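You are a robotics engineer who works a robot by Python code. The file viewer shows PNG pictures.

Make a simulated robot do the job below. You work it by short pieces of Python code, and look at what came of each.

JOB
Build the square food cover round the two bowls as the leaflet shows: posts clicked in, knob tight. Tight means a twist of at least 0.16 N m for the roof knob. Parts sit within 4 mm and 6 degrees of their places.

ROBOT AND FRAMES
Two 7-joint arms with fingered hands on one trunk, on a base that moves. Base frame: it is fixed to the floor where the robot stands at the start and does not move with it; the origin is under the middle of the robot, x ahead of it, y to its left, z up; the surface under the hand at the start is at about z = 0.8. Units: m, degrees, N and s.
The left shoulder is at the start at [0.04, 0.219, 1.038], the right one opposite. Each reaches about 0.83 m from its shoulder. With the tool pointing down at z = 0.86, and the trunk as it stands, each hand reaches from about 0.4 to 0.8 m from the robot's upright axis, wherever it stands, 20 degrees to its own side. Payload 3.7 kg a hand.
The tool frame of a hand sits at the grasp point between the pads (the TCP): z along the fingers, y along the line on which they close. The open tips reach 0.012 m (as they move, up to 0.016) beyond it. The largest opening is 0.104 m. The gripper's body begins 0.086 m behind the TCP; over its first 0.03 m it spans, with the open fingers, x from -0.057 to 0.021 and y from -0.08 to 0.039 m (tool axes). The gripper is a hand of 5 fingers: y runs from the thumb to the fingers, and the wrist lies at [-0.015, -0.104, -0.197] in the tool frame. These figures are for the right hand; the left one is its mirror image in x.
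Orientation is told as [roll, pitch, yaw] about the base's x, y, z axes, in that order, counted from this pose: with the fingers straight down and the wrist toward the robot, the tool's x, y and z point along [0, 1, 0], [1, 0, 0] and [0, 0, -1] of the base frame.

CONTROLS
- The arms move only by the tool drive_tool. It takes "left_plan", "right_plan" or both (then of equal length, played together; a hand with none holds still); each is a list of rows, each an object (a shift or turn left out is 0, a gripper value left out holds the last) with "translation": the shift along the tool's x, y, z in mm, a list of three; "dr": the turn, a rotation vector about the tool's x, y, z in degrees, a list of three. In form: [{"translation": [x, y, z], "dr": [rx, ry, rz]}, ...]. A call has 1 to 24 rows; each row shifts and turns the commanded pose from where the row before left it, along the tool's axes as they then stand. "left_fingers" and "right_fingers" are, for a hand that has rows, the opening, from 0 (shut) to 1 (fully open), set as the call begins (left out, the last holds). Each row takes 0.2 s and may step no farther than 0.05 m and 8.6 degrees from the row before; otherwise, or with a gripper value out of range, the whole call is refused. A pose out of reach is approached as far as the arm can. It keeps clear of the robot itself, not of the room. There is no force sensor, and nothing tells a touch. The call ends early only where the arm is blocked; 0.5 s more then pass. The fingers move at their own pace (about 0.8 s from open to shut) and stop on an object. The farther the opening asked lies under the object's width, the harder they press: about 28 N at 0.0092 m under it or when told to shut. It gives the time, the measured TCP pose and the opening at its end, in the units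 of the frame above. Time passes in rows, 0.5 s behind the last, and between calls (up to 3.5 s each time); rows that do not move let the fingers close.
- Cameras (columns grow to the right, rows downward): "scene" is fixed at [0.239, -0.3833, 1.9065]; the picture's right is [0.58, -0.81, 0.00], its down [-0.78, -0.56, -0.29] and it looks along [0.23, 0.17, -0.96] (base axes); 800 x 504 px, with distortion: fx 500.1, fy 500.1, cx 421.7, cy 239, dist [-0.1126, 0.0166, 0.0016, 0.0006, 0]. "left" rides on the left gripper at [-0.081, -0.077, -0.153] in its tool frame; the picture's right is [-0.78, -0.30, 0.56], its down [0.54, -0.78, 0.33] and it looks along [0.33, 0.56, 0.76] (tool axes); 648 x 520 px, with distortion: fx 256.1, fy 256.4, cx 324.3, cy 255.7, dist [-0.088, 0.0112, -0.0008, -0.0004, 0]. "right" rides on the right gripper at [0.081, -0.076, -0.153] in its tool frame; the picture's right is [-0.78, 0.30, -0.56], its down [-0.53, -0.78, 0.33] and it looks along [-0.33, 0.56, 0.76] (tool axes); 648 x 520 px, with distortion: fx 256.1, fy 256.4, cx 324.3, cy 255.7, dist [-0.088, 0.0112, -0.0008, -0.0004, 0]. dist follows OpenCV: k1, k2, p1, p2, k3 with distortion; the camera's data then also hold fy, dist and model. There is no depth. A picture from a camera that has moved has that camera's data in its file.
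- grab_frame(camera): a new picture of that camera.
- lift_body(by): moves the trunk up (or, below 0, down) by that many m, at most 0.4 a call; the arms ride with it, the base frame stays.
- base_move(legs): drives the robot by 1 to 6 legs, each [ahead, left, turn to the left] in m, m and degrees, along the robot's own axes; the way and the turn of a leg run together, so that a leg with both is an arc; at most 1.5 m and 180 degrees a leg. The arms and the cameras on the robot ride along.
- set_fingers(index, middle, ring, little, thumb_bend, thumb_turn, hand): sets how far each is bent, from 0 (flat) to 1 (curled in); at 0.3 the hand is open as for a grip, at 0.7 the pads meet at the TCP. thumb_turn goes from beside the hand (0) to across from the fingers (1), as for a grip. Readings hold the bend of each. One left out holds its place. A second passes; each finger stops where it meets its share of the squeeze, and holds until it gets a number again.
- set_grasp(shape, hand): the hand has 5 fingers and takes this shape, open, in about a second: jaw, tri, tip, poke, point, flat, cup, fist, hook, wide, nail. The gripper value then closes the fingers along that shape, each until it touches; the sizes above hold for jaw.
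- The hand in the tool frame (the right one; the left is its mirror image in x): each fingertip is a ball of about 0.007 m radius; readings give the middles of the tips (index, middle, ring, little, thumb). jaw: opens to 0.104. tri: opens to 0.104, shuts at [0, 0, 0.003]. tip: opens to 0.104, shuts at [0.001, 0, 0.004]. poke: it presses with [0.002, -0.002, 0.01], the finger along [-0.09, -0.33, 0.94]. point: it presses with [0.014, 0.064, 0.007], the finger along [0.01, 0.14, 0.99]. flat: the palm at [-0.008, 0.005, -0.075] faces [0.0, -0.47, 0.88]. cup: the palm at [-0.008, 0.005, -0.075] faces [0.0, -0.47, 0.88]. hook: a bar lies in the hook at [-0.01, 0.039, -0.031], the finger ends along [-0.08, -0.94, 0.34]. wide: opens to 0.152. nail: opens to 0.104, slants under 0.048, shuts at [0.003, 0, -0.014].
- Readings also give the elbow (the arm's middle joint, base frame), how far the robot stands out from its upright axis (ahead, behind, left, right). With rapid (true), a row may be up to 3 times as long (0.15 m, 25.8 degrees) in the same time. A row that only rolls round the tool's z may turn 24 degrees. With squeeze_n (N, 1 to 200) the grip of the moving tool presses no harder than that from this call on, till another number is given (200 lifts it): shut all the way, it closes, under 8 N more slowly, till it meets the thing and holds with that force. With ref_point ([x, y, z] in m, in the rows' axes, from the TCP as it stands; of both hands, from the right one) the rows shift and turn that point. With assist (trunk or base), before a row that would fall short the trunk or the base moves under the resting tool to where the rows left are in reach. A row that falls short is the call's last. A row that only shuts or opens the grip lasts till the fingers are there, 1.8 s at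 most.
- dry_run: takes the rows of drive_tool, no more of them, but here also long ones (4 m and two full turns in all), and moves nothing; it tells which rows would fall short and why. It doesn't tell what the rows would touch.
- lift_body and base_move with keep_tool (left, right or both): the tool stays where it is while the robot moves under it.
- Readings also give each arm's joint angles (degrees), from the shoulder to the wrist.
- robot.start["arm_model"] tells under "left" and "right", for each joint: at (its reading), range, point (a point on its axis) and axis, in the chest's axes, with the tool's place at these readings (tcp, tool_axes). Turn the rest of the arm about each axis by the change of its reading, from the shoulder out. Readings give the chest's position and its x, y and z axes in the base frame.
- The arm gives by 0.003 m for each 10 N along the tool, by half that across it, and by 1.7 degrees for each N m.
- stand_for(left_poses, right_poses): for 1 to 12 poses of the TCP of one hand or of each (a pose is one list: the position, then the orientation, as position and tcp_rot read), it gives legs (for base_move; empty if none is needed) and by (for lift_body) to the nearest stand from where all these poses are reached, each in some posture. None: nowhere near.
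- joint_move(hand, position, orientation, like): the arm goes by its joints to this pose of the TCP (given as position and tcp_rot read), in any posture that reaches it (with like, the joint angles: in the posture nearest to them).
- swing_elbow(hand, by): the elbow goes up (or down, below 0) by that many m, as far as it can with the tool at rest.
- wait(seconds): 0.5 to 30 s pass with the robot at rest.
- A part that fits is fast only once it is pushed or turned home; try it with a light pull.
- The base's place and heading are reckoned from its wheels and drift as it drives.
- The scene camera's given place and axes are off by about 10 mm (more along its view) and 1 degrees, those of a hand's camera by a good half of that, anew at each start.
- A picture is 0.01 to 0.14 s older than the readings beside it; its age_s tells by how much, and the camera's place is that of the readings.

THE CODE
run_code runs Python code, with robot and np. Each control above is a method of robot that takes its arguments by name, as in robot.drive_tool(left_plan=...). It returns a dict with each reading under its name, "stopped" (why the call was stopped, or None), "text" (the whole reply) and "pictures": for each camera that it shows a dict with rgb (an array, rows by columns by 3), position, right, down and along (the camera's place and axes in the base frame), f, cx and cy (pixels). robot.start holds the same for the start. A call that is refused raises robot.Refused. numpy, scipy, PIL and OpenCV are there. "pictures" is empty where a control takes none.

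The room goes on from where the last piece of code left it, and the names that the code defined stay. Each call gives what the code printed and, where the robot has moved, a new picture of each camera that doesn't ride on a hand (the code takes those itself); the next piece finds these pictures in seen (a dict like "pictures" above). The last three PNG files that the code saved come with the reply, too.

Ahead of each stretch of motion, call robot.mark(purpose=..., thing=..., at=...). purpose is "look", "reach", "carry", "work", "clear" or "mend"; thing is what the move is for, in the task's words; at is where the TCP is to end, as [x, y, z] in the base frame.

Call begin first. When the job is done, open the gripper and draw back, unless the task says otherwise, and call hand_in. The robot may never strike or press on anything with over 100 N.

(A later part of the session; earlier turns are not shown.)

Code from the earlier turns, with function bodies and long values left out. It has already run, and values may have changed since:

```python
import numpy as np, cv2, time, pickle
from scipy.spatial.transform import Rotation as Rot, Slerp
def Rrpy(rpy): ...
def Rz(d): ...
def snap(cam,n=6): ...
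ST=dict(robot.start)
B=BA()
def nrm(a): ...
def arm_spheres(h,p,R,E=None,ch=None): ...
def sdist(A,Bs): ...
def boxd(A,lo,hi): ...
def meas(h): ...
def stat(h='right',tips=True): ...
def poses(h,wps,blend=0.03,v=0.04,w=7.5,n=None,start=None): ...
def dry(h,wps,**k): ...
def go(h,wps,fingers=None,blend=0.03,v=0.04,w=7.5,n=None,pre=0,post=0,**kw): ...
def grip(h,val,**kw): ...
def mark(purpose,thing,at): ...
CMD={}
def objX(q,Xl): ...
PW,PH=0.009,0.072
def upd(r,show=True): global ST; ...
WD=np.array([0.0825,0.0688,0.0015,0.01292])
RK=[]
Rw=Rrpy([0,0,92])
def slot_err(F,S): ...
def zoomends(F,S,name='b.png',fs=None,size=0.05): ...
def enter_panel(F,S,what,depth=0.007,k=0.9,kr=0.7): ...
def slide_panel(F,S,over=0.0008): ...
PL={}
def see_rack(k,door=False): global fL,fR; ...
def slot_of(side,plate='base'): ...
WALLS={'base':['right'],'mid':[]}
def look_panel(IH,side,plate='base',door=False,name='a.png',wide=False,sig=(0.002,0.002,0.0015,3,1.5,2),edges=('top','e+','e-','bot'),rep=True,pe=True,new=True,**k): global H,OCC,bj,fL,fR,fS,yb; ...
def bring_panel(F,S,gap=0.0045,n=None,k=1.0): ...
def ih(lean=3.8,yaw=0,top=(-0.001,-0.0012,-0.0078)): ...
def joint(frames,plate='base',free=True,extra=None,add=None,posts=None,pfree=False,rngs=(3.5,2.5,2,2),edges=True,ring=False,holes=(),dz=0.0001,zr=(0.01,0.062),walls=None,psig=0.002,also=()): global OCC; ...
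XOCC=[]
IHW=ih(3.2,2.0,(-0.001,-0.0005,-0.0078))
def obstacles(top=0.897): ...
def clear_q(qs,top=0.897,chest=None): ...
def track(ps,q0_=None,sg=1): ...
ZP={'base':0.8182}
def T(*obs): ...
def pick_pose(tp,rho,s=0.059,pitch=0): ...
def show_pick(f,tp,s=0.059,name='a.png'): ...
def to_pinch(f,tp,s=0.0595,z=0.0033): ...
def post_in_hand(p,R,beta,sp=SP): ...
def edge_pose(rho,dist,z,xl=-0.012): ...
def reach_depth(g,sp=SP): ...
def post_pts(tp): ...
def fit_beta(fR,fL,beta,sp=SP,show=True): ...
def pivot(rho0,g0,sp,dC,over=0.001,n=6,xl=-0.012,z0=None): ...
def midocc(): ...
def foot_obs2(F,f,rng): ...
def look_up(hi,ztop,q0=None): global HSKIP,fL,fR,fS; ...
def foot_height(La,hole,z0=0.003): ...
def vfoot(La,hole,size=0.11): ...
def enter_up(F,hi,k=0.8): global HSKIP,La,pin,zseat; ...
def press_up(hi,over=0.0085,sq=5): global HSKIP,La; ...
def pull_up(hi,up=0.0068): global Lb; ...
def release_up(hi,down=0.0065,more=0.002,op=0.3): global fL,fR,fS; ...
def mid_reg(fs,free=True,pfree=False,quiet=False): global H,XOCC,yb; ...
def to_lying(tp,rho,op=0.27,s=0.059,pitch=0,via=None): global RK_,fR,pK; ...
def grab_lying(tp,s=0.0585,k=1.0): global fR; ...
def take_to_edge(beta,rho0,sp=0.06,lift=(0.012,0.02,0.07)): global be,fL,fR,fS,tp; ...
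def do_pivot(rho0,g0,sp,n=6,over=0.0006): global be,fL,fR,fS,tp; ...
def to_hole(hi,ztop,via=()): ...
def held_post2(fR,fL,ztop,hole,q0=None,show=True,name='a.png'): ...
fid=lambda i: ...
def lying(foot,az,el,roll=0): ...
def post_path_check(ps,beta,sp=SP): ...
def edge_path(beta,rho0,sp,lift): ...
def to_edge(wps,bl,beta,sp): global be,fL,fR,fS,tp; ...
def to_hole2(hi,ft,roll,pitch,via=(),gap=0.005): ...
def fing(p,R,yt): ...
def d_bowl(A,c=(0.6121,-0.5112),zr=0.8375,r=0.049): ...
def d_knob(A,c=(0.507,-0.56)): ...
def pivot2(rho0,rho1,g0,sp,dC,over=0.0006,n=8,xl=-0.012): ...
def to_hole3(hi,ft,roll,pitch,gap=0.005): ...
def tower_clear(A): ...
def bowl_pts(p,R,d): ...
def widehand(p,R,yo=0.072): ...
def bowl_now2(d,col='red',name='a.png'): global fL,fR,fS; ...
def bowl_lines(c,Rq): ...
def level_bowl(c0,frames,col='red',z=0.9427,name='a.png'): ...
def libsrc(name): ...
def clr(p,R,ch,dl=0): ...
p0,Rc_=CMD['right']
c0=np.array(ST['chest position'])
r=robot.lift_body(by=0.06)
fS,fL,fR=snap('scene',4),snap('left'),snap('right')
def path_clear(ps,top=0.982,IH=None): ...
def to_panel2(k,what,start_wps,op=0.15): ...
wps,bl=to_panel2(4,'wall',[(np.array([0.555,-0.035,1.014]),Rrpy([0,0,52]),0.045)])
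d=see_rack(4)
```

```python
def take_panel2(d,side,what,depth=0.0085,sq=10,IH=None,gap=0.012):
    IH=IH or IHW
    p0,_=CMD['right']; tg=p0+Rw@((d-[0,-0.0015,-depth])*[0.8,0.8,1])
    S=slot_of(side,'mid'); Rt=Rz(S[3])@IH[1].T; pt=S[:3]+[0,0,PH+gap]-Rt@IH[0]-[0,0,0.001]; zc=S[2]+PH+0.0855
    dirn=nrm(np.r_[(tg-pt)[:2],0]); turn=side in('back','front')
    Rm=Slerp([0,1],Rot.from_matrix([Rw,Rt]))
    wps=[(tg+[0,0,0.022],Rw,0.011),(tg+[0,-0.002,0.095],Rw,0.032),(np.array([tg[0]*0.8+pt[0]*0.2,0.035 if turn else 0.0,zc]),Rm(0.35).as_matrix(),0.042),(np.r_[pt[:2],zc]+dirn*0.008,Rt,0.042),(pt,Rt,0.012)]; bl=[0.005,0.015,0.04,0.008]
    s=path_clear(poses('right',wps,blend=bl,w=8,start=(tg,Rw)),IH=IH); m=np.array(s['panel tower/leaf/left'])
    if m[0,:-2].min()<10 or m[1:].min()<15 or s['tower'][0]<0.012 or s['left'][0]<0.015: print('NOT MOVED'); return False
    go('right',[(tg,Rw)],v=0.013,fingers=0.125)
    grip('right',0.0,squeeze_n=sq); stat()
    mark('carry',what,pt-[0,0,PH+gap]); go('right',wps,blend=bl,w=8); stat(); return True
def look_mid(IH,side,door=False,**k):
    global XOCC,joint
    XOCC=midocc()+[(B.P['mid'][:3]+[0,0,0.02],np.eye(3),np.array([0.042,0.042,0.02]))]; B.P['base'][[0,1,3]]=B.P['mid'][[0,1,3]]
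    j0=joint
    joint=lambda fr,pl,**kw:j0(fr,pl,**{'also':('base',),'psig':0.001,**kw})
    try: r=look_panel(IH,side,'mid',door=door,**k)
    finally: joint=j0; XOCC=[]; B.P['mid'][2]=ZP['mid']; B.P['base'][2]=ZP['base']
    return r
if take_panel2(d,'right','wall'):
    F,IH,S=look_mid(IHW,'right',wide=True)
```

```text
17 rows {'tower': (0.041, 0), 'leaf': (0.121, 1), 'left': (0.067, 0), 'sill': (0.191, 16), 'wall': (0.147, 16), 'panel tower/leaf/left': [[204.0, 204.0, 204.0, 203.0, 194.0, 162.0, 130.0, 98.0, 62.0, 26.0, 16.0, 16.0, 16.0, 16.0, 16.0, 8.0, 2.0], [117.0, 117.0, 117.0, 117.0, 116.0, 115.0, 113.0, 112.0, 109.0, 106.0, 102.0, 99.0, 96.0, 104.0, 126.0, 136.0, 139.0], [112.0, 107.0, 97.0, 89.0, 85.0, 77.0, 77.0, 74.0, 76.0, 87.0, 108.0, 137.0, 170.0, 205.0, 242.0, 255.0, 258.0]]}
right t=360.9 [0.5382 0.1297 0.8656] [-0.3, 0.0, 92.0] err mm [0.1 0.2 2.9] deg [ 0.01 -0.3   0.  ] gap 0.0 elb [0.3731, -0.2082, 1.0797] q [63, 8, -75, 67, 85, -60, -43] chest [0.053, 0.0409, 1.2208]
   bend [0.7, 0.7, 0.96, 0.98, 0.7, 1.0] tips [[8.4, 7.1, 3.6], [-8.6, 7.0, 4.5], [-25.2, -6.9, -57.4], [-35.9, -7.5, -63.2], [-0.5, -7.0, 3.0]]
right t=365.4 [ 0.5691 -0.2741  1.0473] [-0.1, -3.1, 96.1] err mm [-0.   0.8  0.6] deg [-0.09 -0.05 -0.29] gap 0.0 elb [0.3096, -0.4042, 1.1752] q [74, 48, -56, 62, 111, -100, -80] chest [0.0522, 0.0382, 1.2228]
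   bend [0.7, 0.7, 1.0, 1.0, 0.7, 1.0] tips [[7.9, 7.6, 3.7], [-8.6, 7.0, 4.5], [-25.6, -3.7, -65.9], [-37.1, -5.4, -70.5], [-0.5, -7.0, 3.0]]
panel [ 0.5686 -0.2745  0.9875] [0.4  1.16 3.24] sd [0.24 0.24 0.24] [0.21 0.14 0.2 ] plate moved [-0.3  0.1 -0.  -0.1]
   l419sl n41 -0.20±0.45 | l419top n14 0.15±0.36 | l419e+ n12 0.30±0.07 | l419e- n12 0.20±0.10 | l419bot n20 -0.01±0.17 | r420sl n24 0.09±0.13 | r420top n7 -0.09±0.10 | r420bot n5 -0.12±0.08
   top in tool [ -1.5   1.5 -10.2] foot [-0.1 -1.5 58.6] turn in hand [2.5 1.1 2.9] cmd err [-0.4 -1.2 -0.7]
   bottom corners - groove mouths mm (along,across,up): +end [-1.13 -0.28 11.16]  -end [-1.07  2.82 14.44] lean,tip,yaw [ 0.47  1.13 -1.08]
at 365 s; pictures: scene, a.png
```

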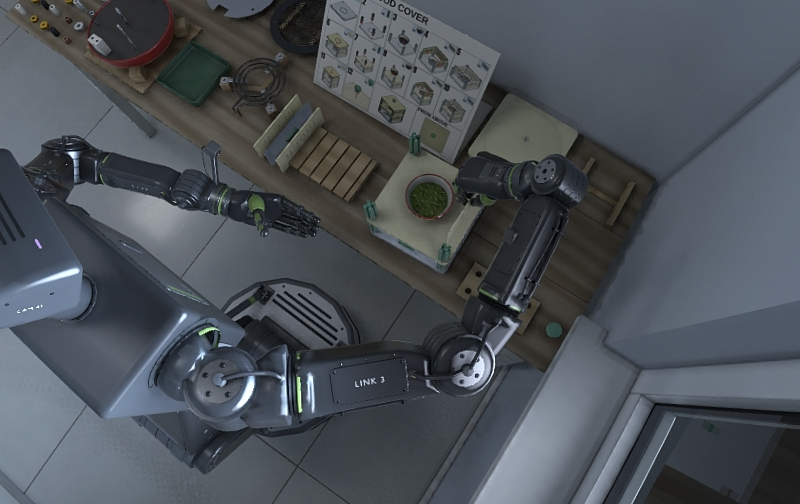

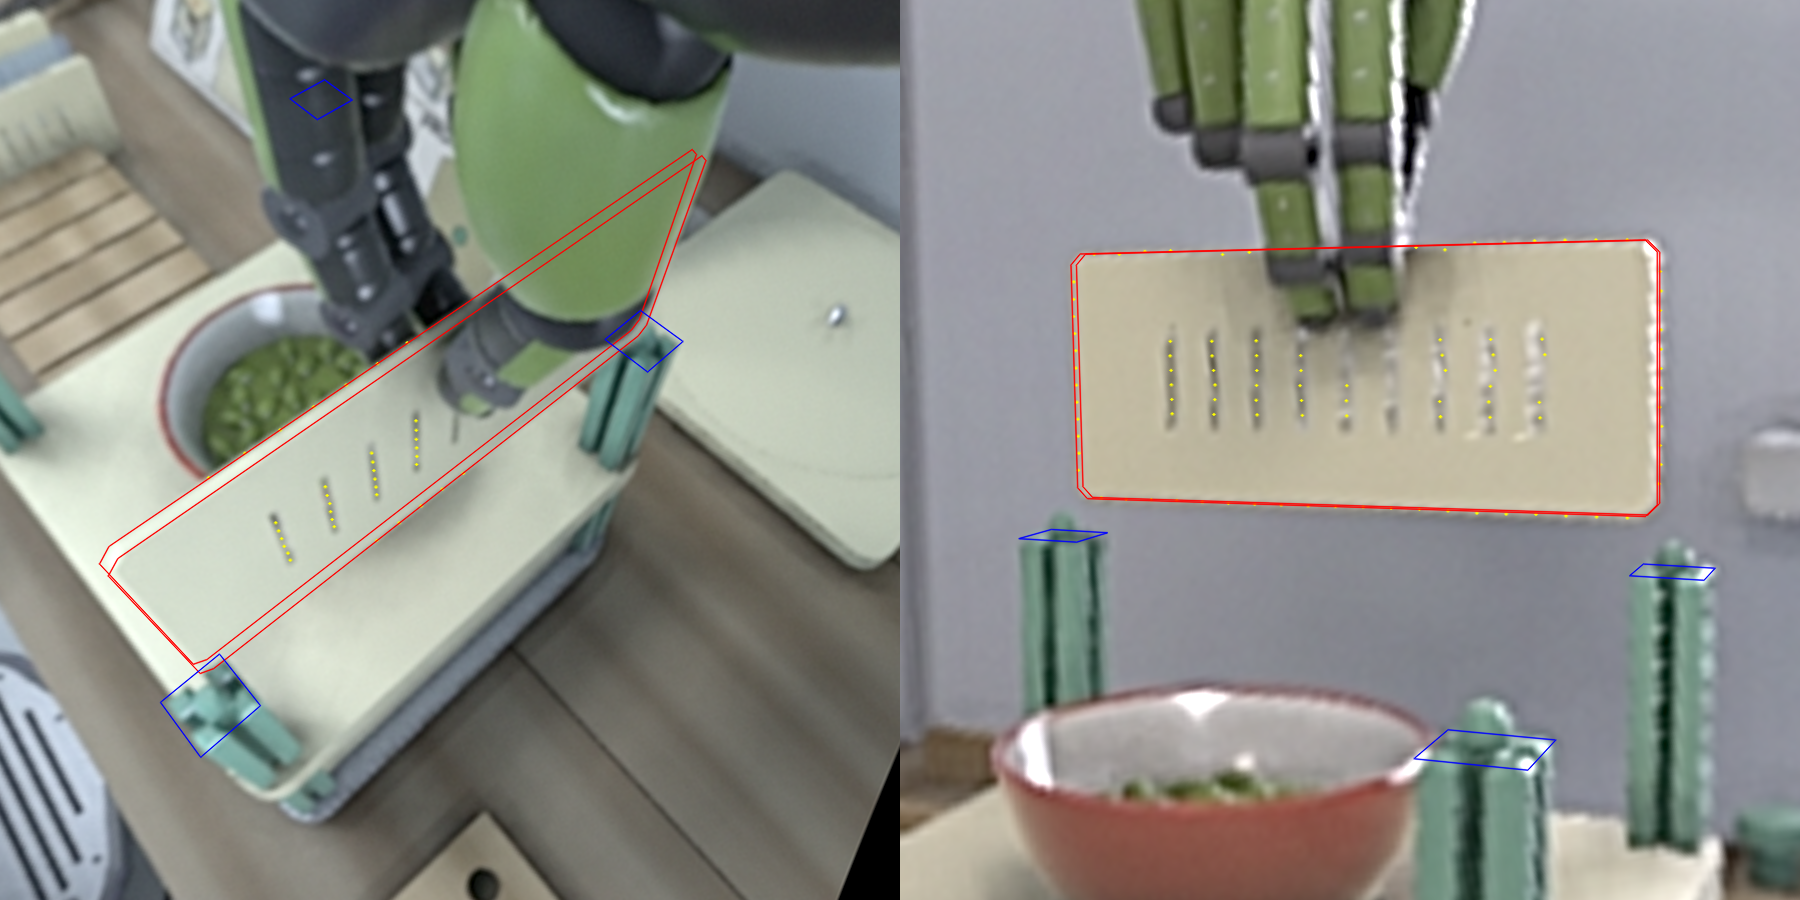

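```python
bring_panel(F,S,gap=0.004)
F,IH,S=look_mid(IH,'right')
```

```text
bottom corners - groove mouths mm (along,across,up): +end [-1.13 -0.28 11.16]  -end [-1.07  2.82 14.44] lean,tip,yaw [ 0.47  1.13 -1.08]
right t=366.3 [ 0.57   -0.2752  1.0387] [-1.1, -2.7, 97.6] err mm [0.9 0.5 0.8] deg [0.01 0.07 0.07] gap 0.0 elb [0.308, -0.4075, 1.1727] q [74, 48, -56, 62, 110, -99, -82] chest [0.0522, 0.0382, 1.2228]
   bend [0.7, 0.7, 1.0, 1.0, 0.7, 1.0] tips [[7.9, 7.6, 3.7], [-8.6, 7.0, 4.5], [-25.6, -3.7, -65.9], [-37.1, -5.4, -70.5], [-0.5, -7.0, 3.0]]
panel [ 0.5702 -0.276   0.9792] [0.09 0.17 4.43] sd [0.24 0.25 0.24] [0.24 0.15 0.21] plate moved [ 0. -0. -0.  0.]
   l422sl n46 -0.10±0.51 | l422top n15 0.02±0.33 | l422e+ n12 0.29±0.09 | l422e- n12 0.04±0.14 | l422bot n19 -0.07±0.44 | r423sl n24 0.10±0.14 | r423top n7 -0.03±0.14 | r423bot n3 -0.09±0.05
   top in tool [-0.9  0.2 -9.8] foot [ 0.6 -2.8 59. ] turn in hand [2.6 1.2 3.2] cmd err [ 0.6 -0.3  0.3]
   bottom corners - groove mouths mm (along,across,up): +end [ 0.31 -0.19  4.25]  -end [ 0.31 -0.47  4.71] lean,tip,yaw [0.1  0.16 0.1 ]
at 366 s; pictures: scene, a.png
```

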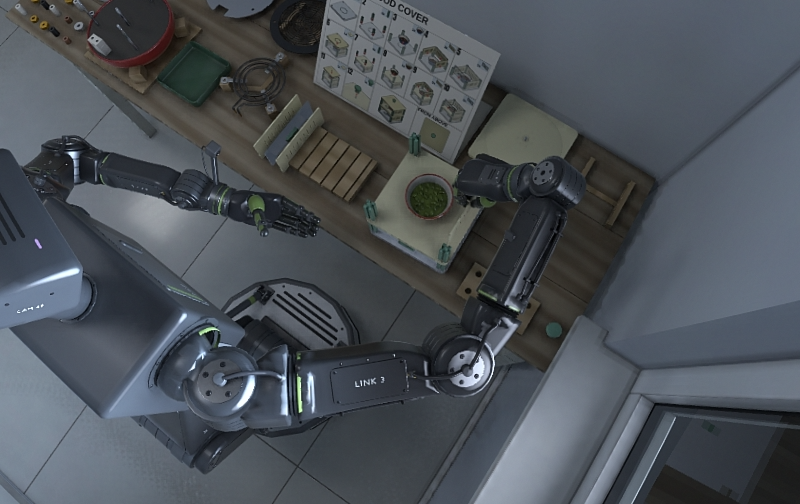

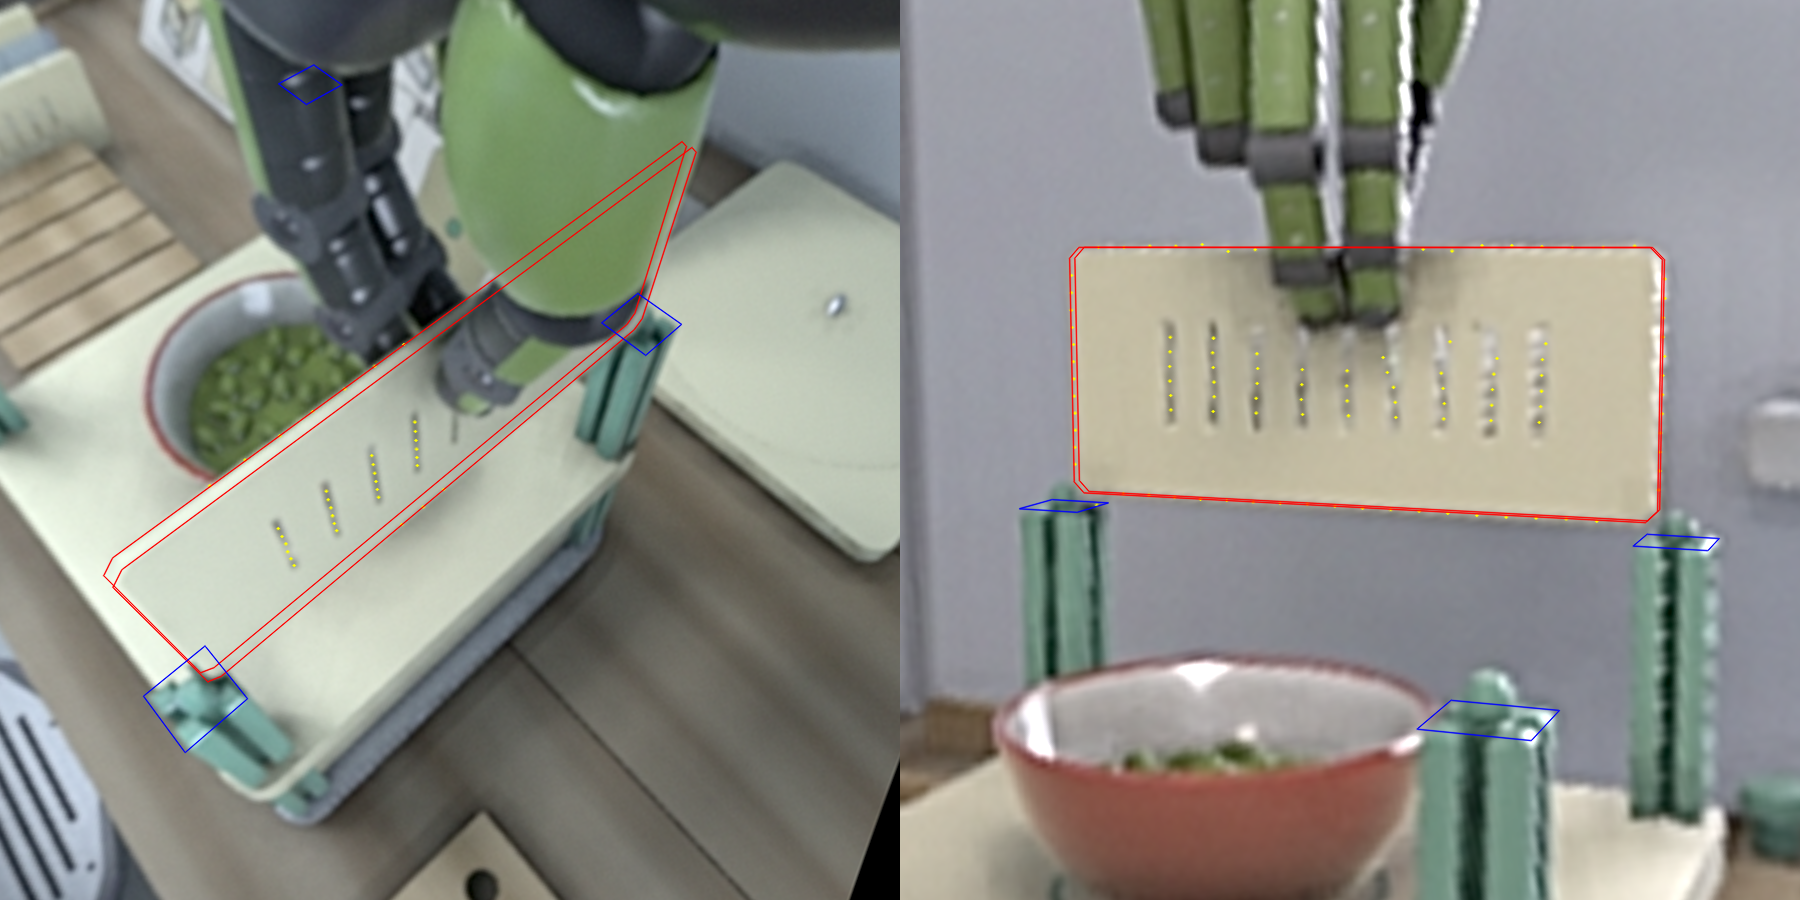

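```python
def enter_slide2(F,IH,S,side,what,door=False,**k):
    enter_panel(F,S,what,depth=0.008,k=1.0)
    F,IH2,S=look_mid(IH,side,door=door,zr=(0.014,0.061),name='b.png',**k)
    e,rr=slot_err(F,S); e=np.array(e)
    if e[:,2].max()>-0.005 or np.abs(e[:,1]).max()>0.002: print('NOT IN'); zoomends(F,S,'c.png'); return False,F,IH2,S
    slide_panel(F,S)
    F,IH2,S=look_mid(IH2,side,door=door,edges=('top','bot'),**k)
    return True,F,IH2,S
ok,F,IH,S=enter_slide2(F,IH,S,'right','wall')
```

```text
right t=367.4 [ 0.5676 -0.2748  1.0274] [-1.1, -2.7, 97.6] err mm [-1.   0.5  1.9] deg [0.08 0.19 0.14] gap 0.0 elb [0.3051, -0.4077, 1.1643] q [72, 48, -56, 62, 110, -98, -82] chest [0.0521, 0.0382, 1.2228]
panel [ 0.5697 -0.2759  0.9677] [0.01 0.97 4.22] sd [0.24 0.4  0.26] [0.46 0.15 0.2 ] plate moved [ 0. -0. -0. -0.]
   l425sl n50 -0.10±0.31 | l425top n15 0.11±0.36 | l425e+ n11 0.41±0.08 | l425e- n11 0.10±0.16 | l425bot n19 0.00±0.10 | r426sl n23 0.01±0.17 | r426top n7 -0.05±0.16
   top in tool [-3.8 -0.8 -9.4] foot [-1.3 -4.  59.2] turn in hand [2.7 2.  3.5] cmd err [-1.5  0.3  1.6]
   bottom corners - groove mouths mm (along,across,up): +end [-0.15 -0.22 -8.38]  -end [-0.13 -0.01 -5.59] lean,tip,yaw [ 0.08  0.97 -0.07]
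   bottom corners - groove mouths mm (along,across,up): +end [-0.15 -0.22 -8.38]  -end [-0.13 -0.01 -5.59] lean,tip,yaw [ 0.08  0.97 -0.07]
right t=369.0 [ 0.5696 -0.2742  0.9639] [-1.1, -2.7, 97.5] err mm [1.  1.1 2.8] deg [0.08 0.19 0.04] gap 0.0 elb [0.3014, -0.4017, 1.139] q [66, 47, -56, 60, 108, -93, -88] chest [0.052, 0.0396, 1.2234]
   bend [0.7, 0.7, 1.0, 1.0, 0.7, 1.0] tips [[7.2, 6.7, 3.3], [-9.4, 4.6, 4.1], [-25.6, -3.7, -65.9], [-37.1, -5.4, -70.5], [-0.5, -7.0, 3.0]]
panel [ 0.5706 -0.2761  0.9049] [-0.1   0.32  4.04] sd [0.28 0.25 0.26] [0.16 0.2  0.18] plate moved [ 0.2 -0.1  0.1 -0. ]
   l428sl n8 -0.30±0.32 | l428top n13 0.11±0.63 | l428bot n6 0.59±0.75 | r429sl n24 0.10±0.25 | r429top n8 -0.05±0.20 | r429bot n13 0.01±0.17
   top in tool [ -1.3   0.5 -10.3] foot [ 0.4 -2.9 58.4] turn in hand [2.8 1.4 3.3] cmd err [ 1.2 -0.8  2.2]
   bottom corners - groove mouths mm (along,across,up): +end [  0.53  -0.67 -70.42]  -end [  0.54   0.01 -69.48] lean,tip,yaw [-0.08  0.33 -0.23]
at 369 s; pictures: scene, b.png, a.png
```

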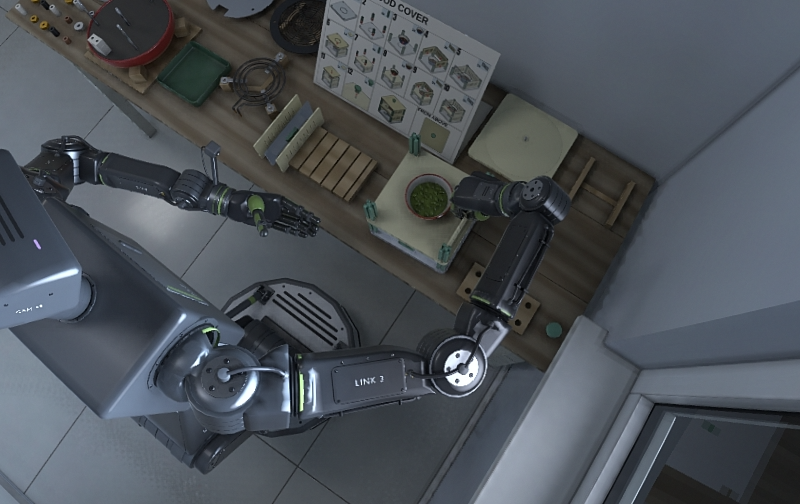

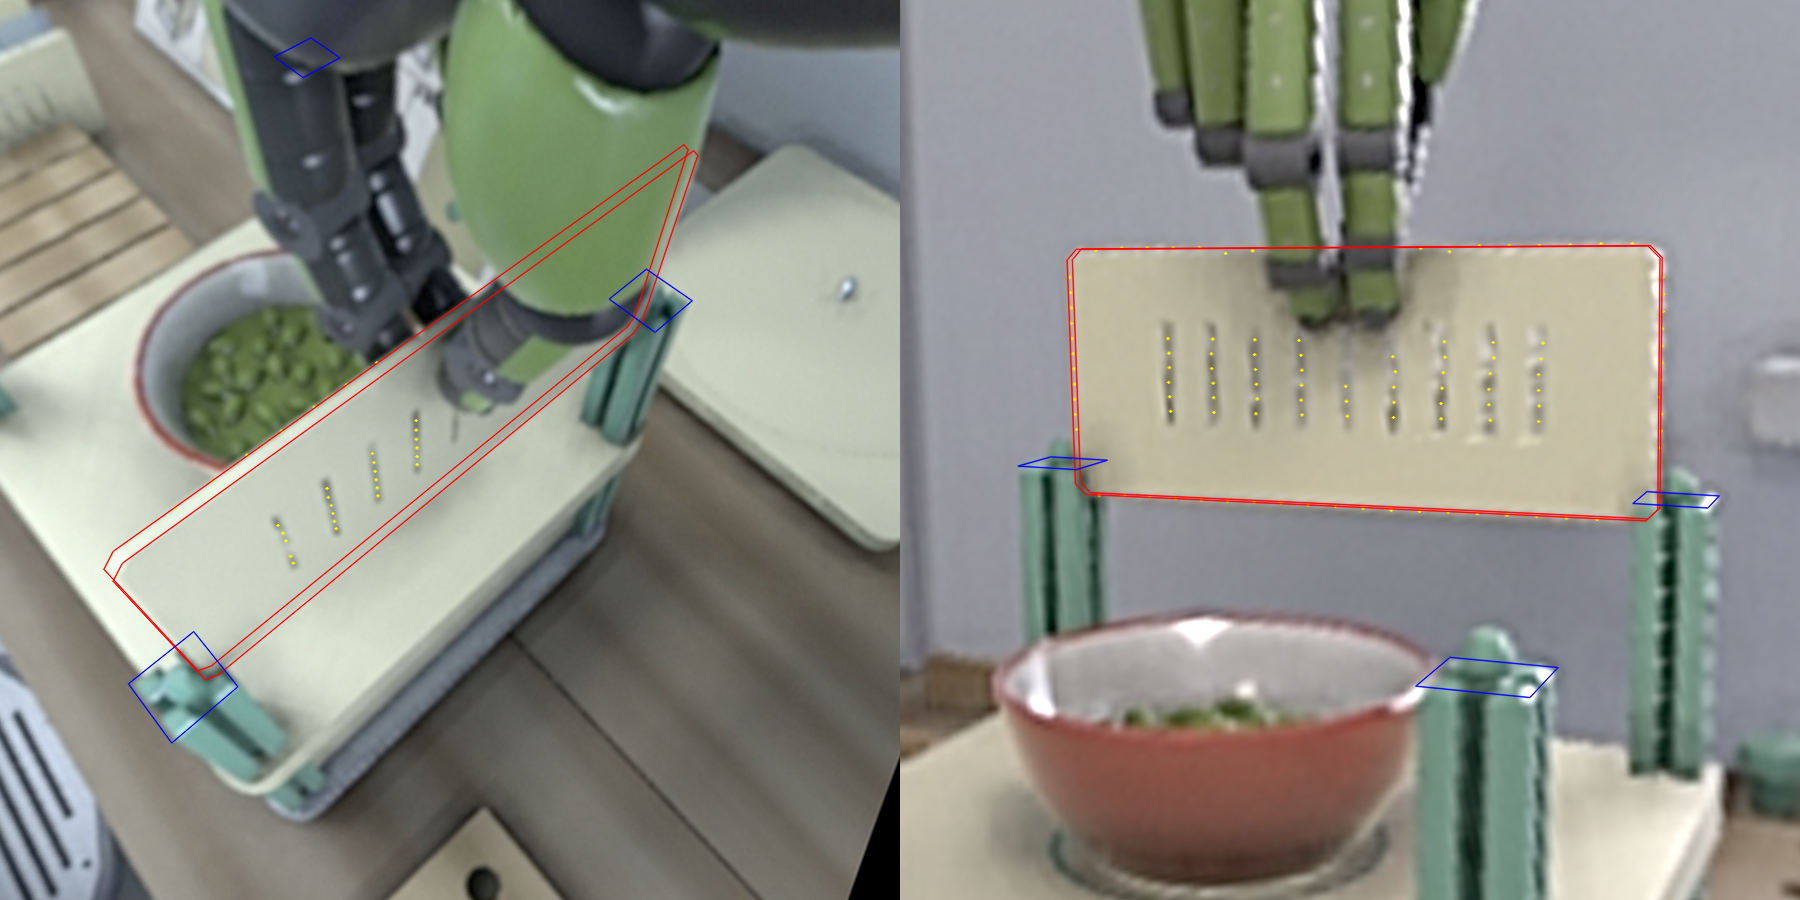

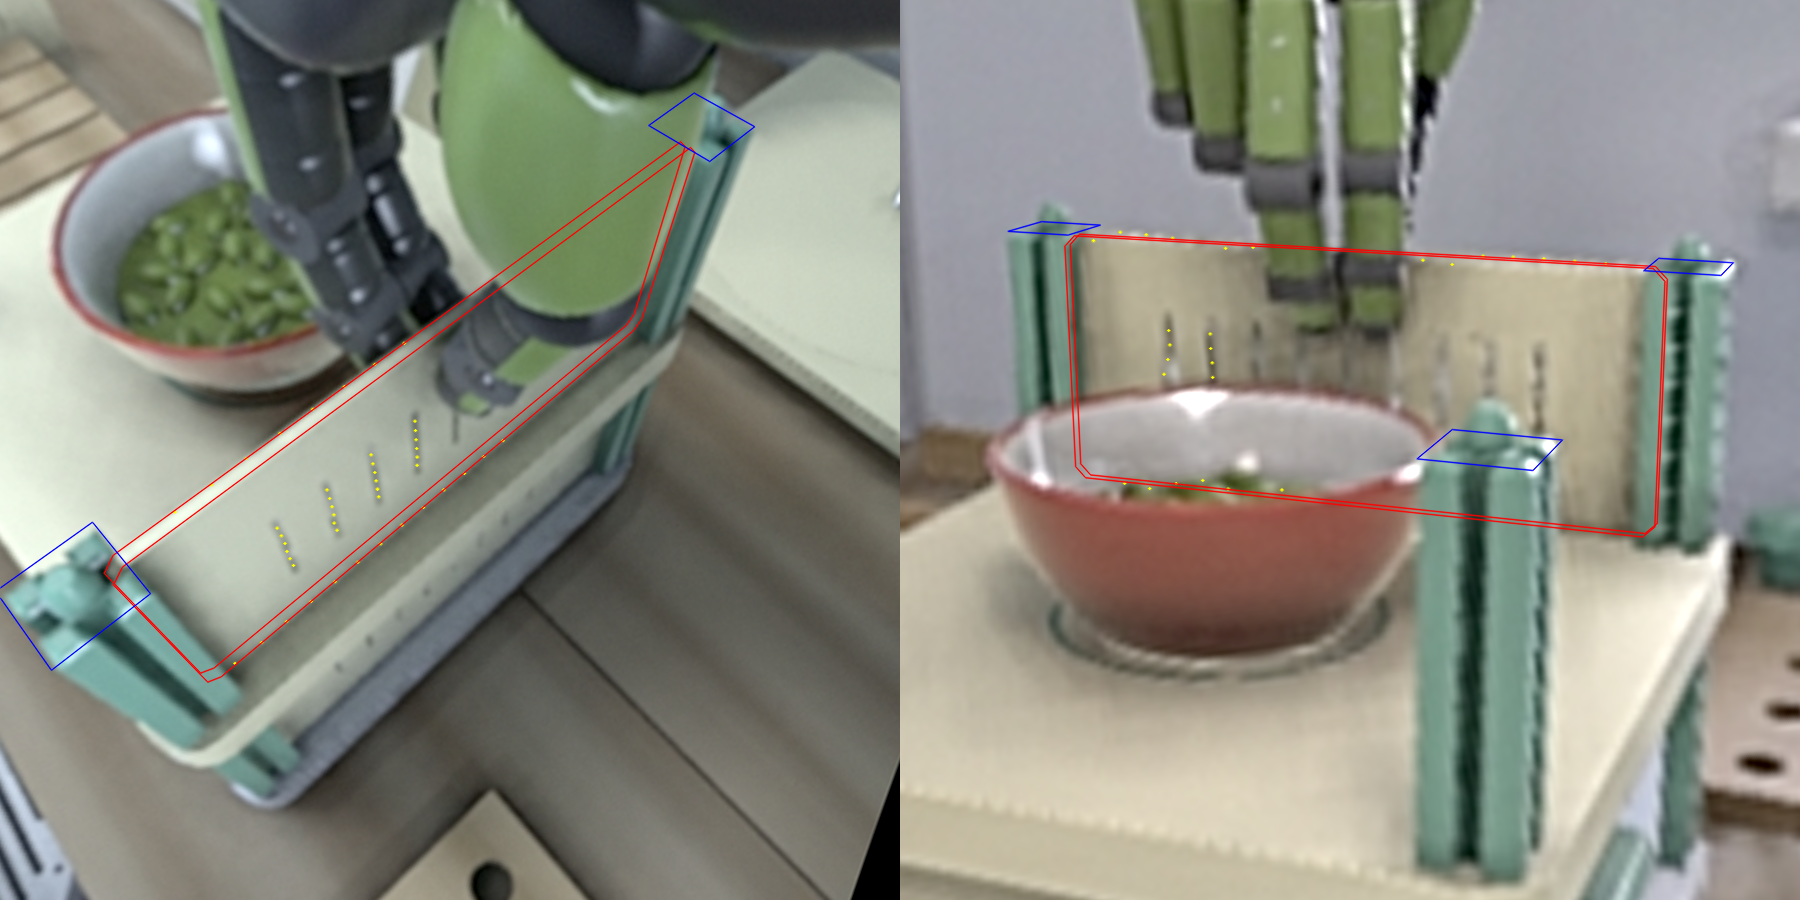

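```python
def next_panel(k,what,prev,via=(),op=0.15):
    p0,Rc_=CMD['right']
    mark('clear',prev,p0+[0,0,0.045]); go('right',[(p0+[0,0,0.002],Rc_)],n=1,post=1,fingers=op)
    if ST['right_gripper opening' if 'right_gripper opening' in ST else [k_ for k_ in ST if k_.startswith('right') and 'open' in k_][0]]<0.009: print('fingers not open'); stat(); return False
    wps,bl=to_panel2(k,what,[(np.r_[p0[:2],1.011],Rc_,0.022)]+list(via))
    s=path_clear(poses('right',wps,blend=bl,w=8.3))
    go('right',wps,blend=bl,w=8.3); stat(); return True
WALLS['mid']=['right']
if next_panel(5,'wall','wall',via=[(np.array([0.55,-0.02,1.012]),Rw,0.047)]): d=see_rack(5)
```

```text
Traceback (most recent call last):
  File "code308", line 9, in <module>
    if next_panel(5,'wall','wall',via=[(np.array([0.55,-0.02,1.012]),Rw,0.047)]): d=see_rack(5)
       ~~~~~~~~~~^^^^^^^^^^^^^^^^^^^^^^^^^^^^^^^^^^^^^^^^^^^^^^^^^^^^^^^^^^^^^^^
  File "code308", line 4, in next_panel
    if ST['right_gripper opening' if 'right_gripper opening' in ST else [k_ for k_ in ST if k_.startswith('right') and 'open' in k_][0]]<0.009: print('fingers not open'); stat(); return False
                                                                        ~~~~~~~~~~~~~~~~~~~~~~~~~~~~~~~~~~~~~~~~~~~~~~~~~~~~~~~~~~~~^^^
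IndexError: list index out of range
at 370 s; pictures: scene
```

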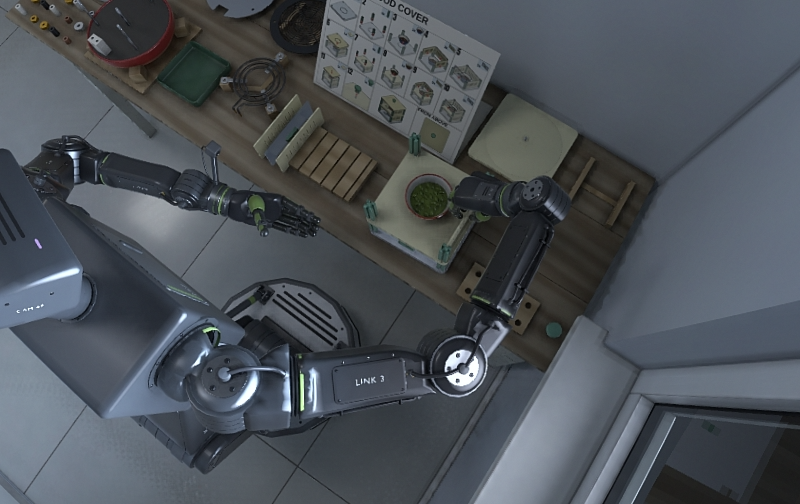

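```python
def tipgap(): T_=np.array(ST['right_fingertips']); return T_[0,1]-T_[4,1]
def next_panel(k,what,prev,via=(),op=0.15,release=True):
    p0,Rc_=CMD['right']
    if release: mark('clear',prev,p0+[0,0,0.045]); go('right',[(p0+[0,0,0.002],Rc_)],n=1,post=1,fingers=op)
    if tipgap()<0.024: print('fingers not open'); stat(); return False
    wps,bl=to_panel2(k,what,[(np.r_[p0[:2],1.011],Rc_,0.022)]+list(via))
    s=path_clear(poses('right',wps,blend=bl,w=8.3))
    if s['left'][0]<0.015 or s['leaf'][0]<0.015: print('NOT MOVED'); return False
    go('right',wps,blend=bl,w=8.3); stat(); return True
if next_panel(5,'wall','wall',via=[(np.array([0.55,-0.02,1.012]),Rw,0.047)],release=False): d=see_rack(5)
```

```text
15 rows {'tower': (-0.019, 0), 'leaf': (0.122, 14), 'left': (0.066, 14), 'sill': (0.172, 0), 'wall': (0.142, 1)}
right t=373.9 [0.5382 0.161  0.8969] [0.0, -0.1, 92.2] err mm [ 0.7 -1.   2.2] deg [0.1 0.  0.2] gap 0.016 elb [0.382, -0.181, 1.0934] q [66, 4, -74, 65, 85, -62, -40] chest [0.0532, 0.0408, 1.2211]
   bend [0.64, 0.65, 0.95, 0.96, 0.64, 1.0] tips [[8.2, 14.8, 4.1], [-9.9, 14.5, 2.7], [-25.0, -7.0, -55.5], [-36.1, -8.6, -61.6], [-0.4, -16.3, 3.3]]
panel [0.5396 0.1625 0.8054] [-0.54 -0.04  2.02] sd [0.09 0.19 0.26] [0.18 0.09 0.19] 
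   r430sl n29 -0.10±0.21 | r430top n10 0.26±0.23 | r430e- n12 0.41±0.06
top in tool [-1.4584  2.0322 22.7161] cmd err [ 0.6625 -0.9945  2.1688]
at 374 s; pictures: scene, a.png
```

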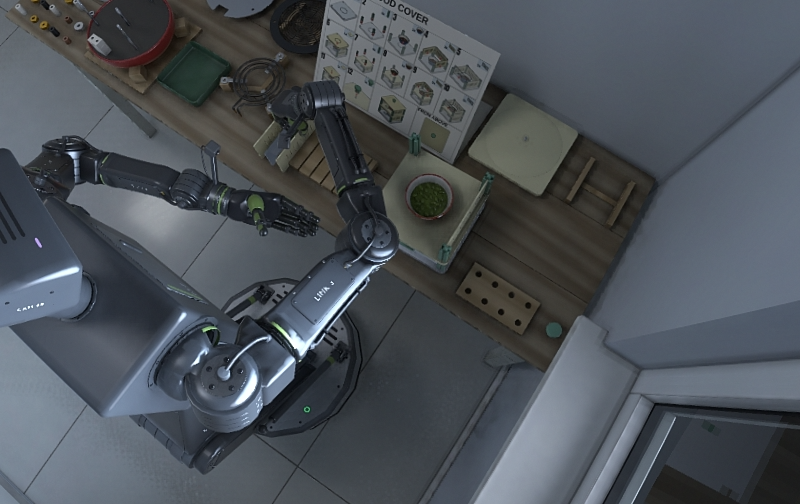

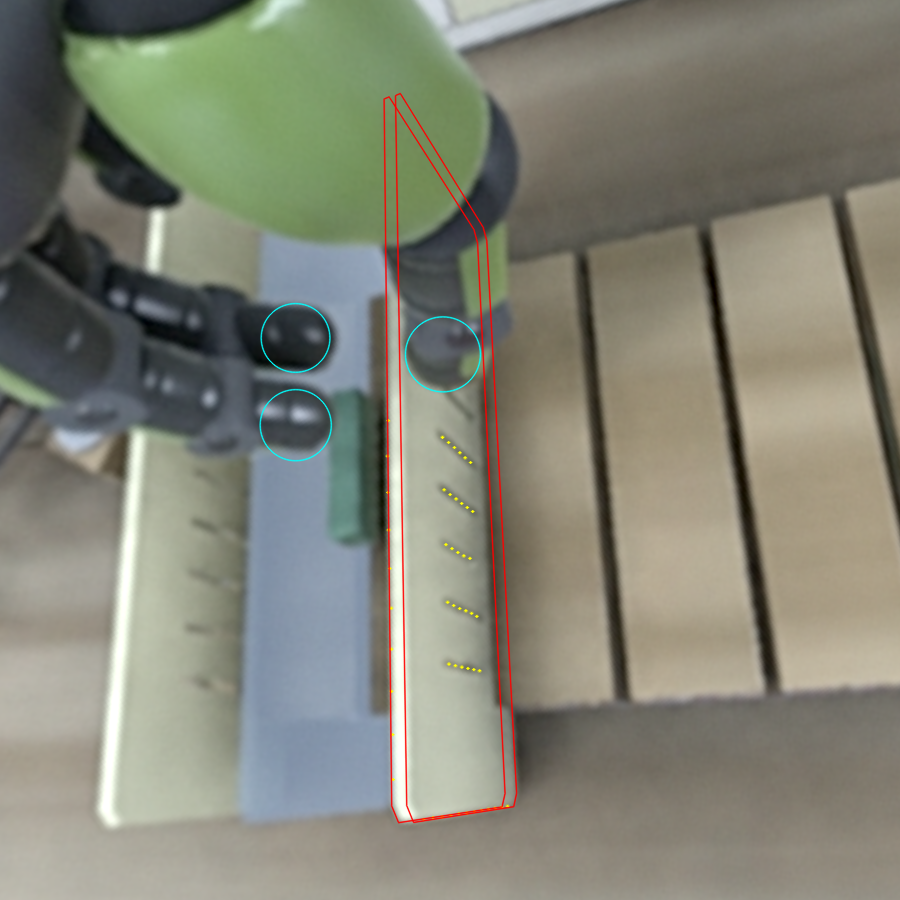

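```python
IHW=ih(2.8,2.5,top=(-0.001,-0.0003,-0.009))
if take_panel2(d,'back','wall'):
    F,IH,S=look_mid(IHW,'back',wide=True)
```

```text
18 rows {'tower': (0.045, 17), 'leaf': (0.015, 15), 'left': (0.066, 1), 'sill': (0.184, 17), 'wall': (0.197, 17), 'panel tower/leaf/left': [[240.0, 240.0, 239.0, 239.0, 229.0, 188.0, 147.0, 106.0, 65.0, 33.0, 18.0, 17.0, 17.0, 17.0, 17.0, 17.0, 8.0, 2.0], [116.0, 116.0, 116.0, 116.0, 115.0, 111.0, 108.0, 106.0, 103.0, 99.0, 95.0, 92.0, 89.0, 92.0, 98.0, 93.0, 91.0, 90.0], [130.0, 125.0, 116.0, 107.0, 89.0, 84.0, 89.0, 102.0, 116.0, 133.0, 146.0, 160.0, 178.0, 200.0, 225.0, 252.0, 258.0, 258.0]]}
right t=376.1 [0.539  0.1643 0.8665] [0.0, -0.1, 92.3] err mm [ 0.4 -0.6  3. ] deg [0.1 0.  0.3] gap 0.0003 elb [0.3758, -0.1734, 1.0821] q [63, 2, -74, 61, 84, -60, -44] chest [0.0534, 0.0408, 1.2212]
   bend [0.7, 0.7, 0.96, 0.97, 0.71, 1.0] tips [[8.7, 7.4, 4.4], [-9.3, 5.8, 4.1], [-24.8, -6.9, -57.1], [-36.1, -8.2, -64.0], [0.3, -6.7, 3.9]]
right t=380.8 [ 0.6502 -0.1822  1.0461] [0.0, -2.8, 6.8] err mm [-0.6 -0.6  0.6] deg [0.06 0.01 0.09] gap 0.0002 elb [0.3179, -0.393, 1.1742] q [75, 46, -66, 93, 56, -72, 38] chest [0.0532, 0.0391, 1.2218]
   bend [0.7, 0.7, 1.0, 1.0, 0.7, 1.0] tips [[7.9, 7.2, 3.6], [-9.0, 6.9, 3.1], [-24.4, -3.7, -64.9], [-37.4, -4.8, -69.7], [-0.9, -7.3, 2.9]]
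panel [ 0.649  -0.1838  0.9855] [ -0.72   1.79 -85.36] sd [0.19 0.14 0.19] [0.14 0.15 0.09] plate moved [0.  0.1 0.  0.2]
   l432sl n54 0.00±0.18 | l432top n11 -0.19±0.61 | l432e- n12 0.11±0.15 | l432bot n15 -0.19±0.19 | r433sl n24 -0.20±0.19 | r433top n6 0.23±0.34 | r433e- n12 0.39±0.10 | r433bot n11 0.20±0.16
   top in tool [-0.9  2.1 -7.9] foot [-1.6 -3.7 60.7] turn in hand [ 4.7 -0.7  2.1] cmd err [-1.4 -0.6  0.8]
   bottom corners - groove mouths mm (along,across,up): +end [ 1.43 -0.96 11.62]  -end [ 1.44 -1.57  9.98] lean,tip,yaw [-1.84 -0.57  0.2 ]
at 381 s; pictures: scene, a.png
```

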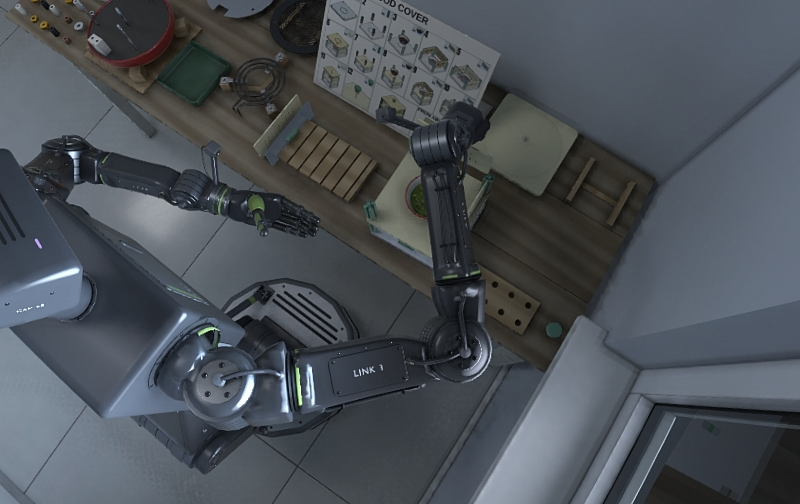

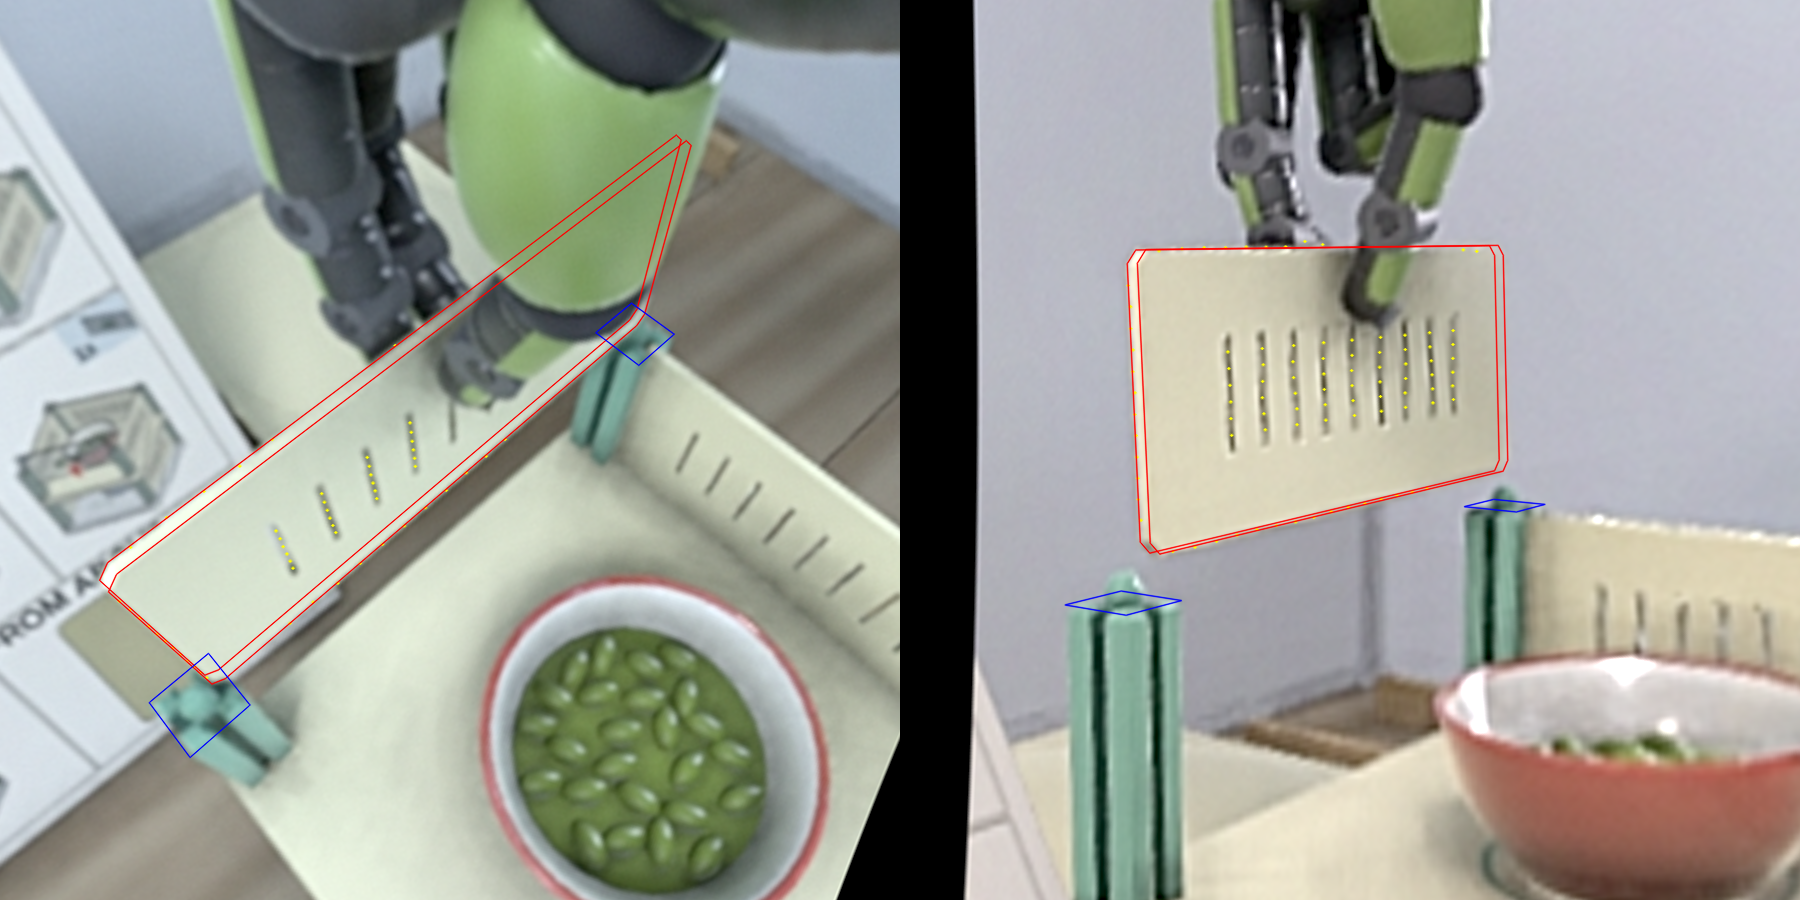

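```python
def finish_panel(F,IH,S,side,what,door=False,**k):
    bring_panel(F,S,gap=0.004)
    F,IH,S=look_mid(IH,side,door=door,**k)
    e=np.array(slot_err(F,S)[0])
    if np.abs(e[:,:2]).max()>0.0013: print('needs another look'); return False,F,IH,S
    return enter_slide2(F,IH,S,side,what,door=door,**k)
ok,F,IH,S=finish_panel(F,IH,S,'back','wall')
```

```text
bottom corners - groove mouths mm (along,across,up): +end [ 1.43 -0.96 11.62]  -end [ 1.44 -1.57  9.98] lean,tip,yaw [-1.84 -0.57  0.2 ]
right t=381.5 [ 0.6497 -0.1821  1.0396] [0.5, -4.4, 6.7] err mm [-0.3 -1.2  0.8] deg [0.03 0.27 0.23] gap 0.0002 elb [0.3136, -0.3977, 1.1654] q [74, 47, -66, 95, 54, -70, 40] chest [0.053, 0.0389, 1.2218]
   bend [0.7, 0.7, 1.0, 1.0, 0.7, 1.0] tips [[8.9, 6.3, 4.2], [-10.0, 5.7, 3.4], [-24.4, -3.7, -64.9], [-37.4, -4.8, -69.7], [-0.9, -7.3, 2.9]]
panel [ 0.6495 -0.1822  0.9785] [  0.74   0.08 -85.28] sd [0.19 0.14 0.18] [0.14 0.14 0.08] plate moved [ 0. -0.  0. -0.]
   l435sl n54 0.05±0.31 | l435top n11 -0.10±0.34 | l435e+ n9 -0.50±0.17 | l435e- n12 0.02±0.09 | l435bot n16 -0.21±0.43 | r436sl n24 -0.20±0.25 | r436top n7 0.30±0.35 | r436e- n12 0.40±0.20 | r436bot n13 0.11±0.12
   top in tool [-1.6  1.2 -7.9] foot [-1.4 -4.1 60.7] turn in hand [4.4 0.1 2. ] cmd err [-1.2 -0.6  0.6]
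   bottom corners - groove mouths mm (along,across,up): +end [-0.18 -0.25  2.72]  -end [-0.17 -1.13  4.87] lean,tip,yaw [-0.02  0.75  0.31]
   bottom corners - groove mouths mm (along,across,up): +end [-0.18 -0.25  2.72]  -end [-0.17 -1.13  4.87] lean,tip,yaw [-0.02  0.75  0.31]
right t=382.7 [ 0.6497 -0.1818  1.0267] [0.0, -4.8, 6.3] err mm [-1.  -1.4 -0.3] deg [ 0.1  -0.13  0.  ] gap 0.0002 elb [0.3098, -0.3974, 1.1654] q [73, 47, -67, 95, 53, -68, 41] chest [0.0527, 0.0388, 1.2238]
panel [ 0.6502 -0.1823  0.9669] [  0.26  -0.17 -85.74] sd [0.18 0.14 0.18] [0.14 0.14 0.08] plate moved [-0.1  0.   0.  -0. ]
   l438sl n53 0.02±0.22 | l438top n11 -0.09±0.46 | l438e+ n11 -0.29±0.14 | l438e- n11 0.21±0.14 | l438bot n18 -0.09±0.25 | r439sl n24 -0.30±0.27 | r439top n6 0.14±0.27 | r439e- n11 0.32±0.12 | r439bot n12 0.19±0.19
   top in tool [-1.1  1.9 -9.1] foot [-0.9 -3.8 59.5] turn in hand [4.7 0.1 2. ] cmd err [-1.9 -1.2 -0.5]
   bottom corners - groove mouths mm (along,across,up): +end [-0.03 -0.08 -8.17]  -end [-0.03  0.27 -7.46] lean,tip,yaw [ 0.19  0.25 -0.12]
   bottom corners - groove mouths mm (along,across,up): +end [-0.03 -0.08 -8.17]  -end [-0.03  0.27 -7.46] lean,tip,yaw [ 0.19  0.25 -0.12]
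right t=384.4 [ 0.6509 -0.1809  0.9649] [0.0, -4.8, 6.3] err mm [ 0.2 -0.5  1.4] deg [ 0.1  -0.13  0.  ] gap 0.0002 elb [0.3048, -0.3952, 1.1348] q [66, 46, -69, 94, 47, -62, 43] chest [0.0526, 0.0389, 1.2238]
   bend [0.7, 0.7, 1.0, 1.0, 0.7, 1.0] tips [[8.9, 6.3, 4.2], [-10.0, 5.7, 3.4], [-24.4, -3.7, -64.9], [-37.4, -4.8, -69.7], [-0.9, -7.3, 2.9]]
panel [ 0.6498 -0.1807  0.9056] [ -0.05   0.04 -85.71] sd [0.43 0.26 0.37] [0.33 0.45 0.15] plate moved [ 0.3 -0.1  0.1  0.1]
   l441sl n49 0.09±0.30 | l441top n8 -0.01±0.16 | r442sl n24 -0.12±0.48 | r442top n6 0.04±0.24
   top in tool [ -0.7   0.8 -10.2] foot [-0.9 -5.  58.3] turn in hand [ 4.9 -0.2  1.9] cmd err [-0.9  0.5  0.7]
   bottom corners - groove mouths mm (along,across,up): +end [ -1.76  -0.71 -69.12]  -end [ -1.75  -0.24 -69.25] lean,tip,yaw [-0.05 -0.04 -0.16]
at 384 s; pictures: scene, b.png, a.png
```

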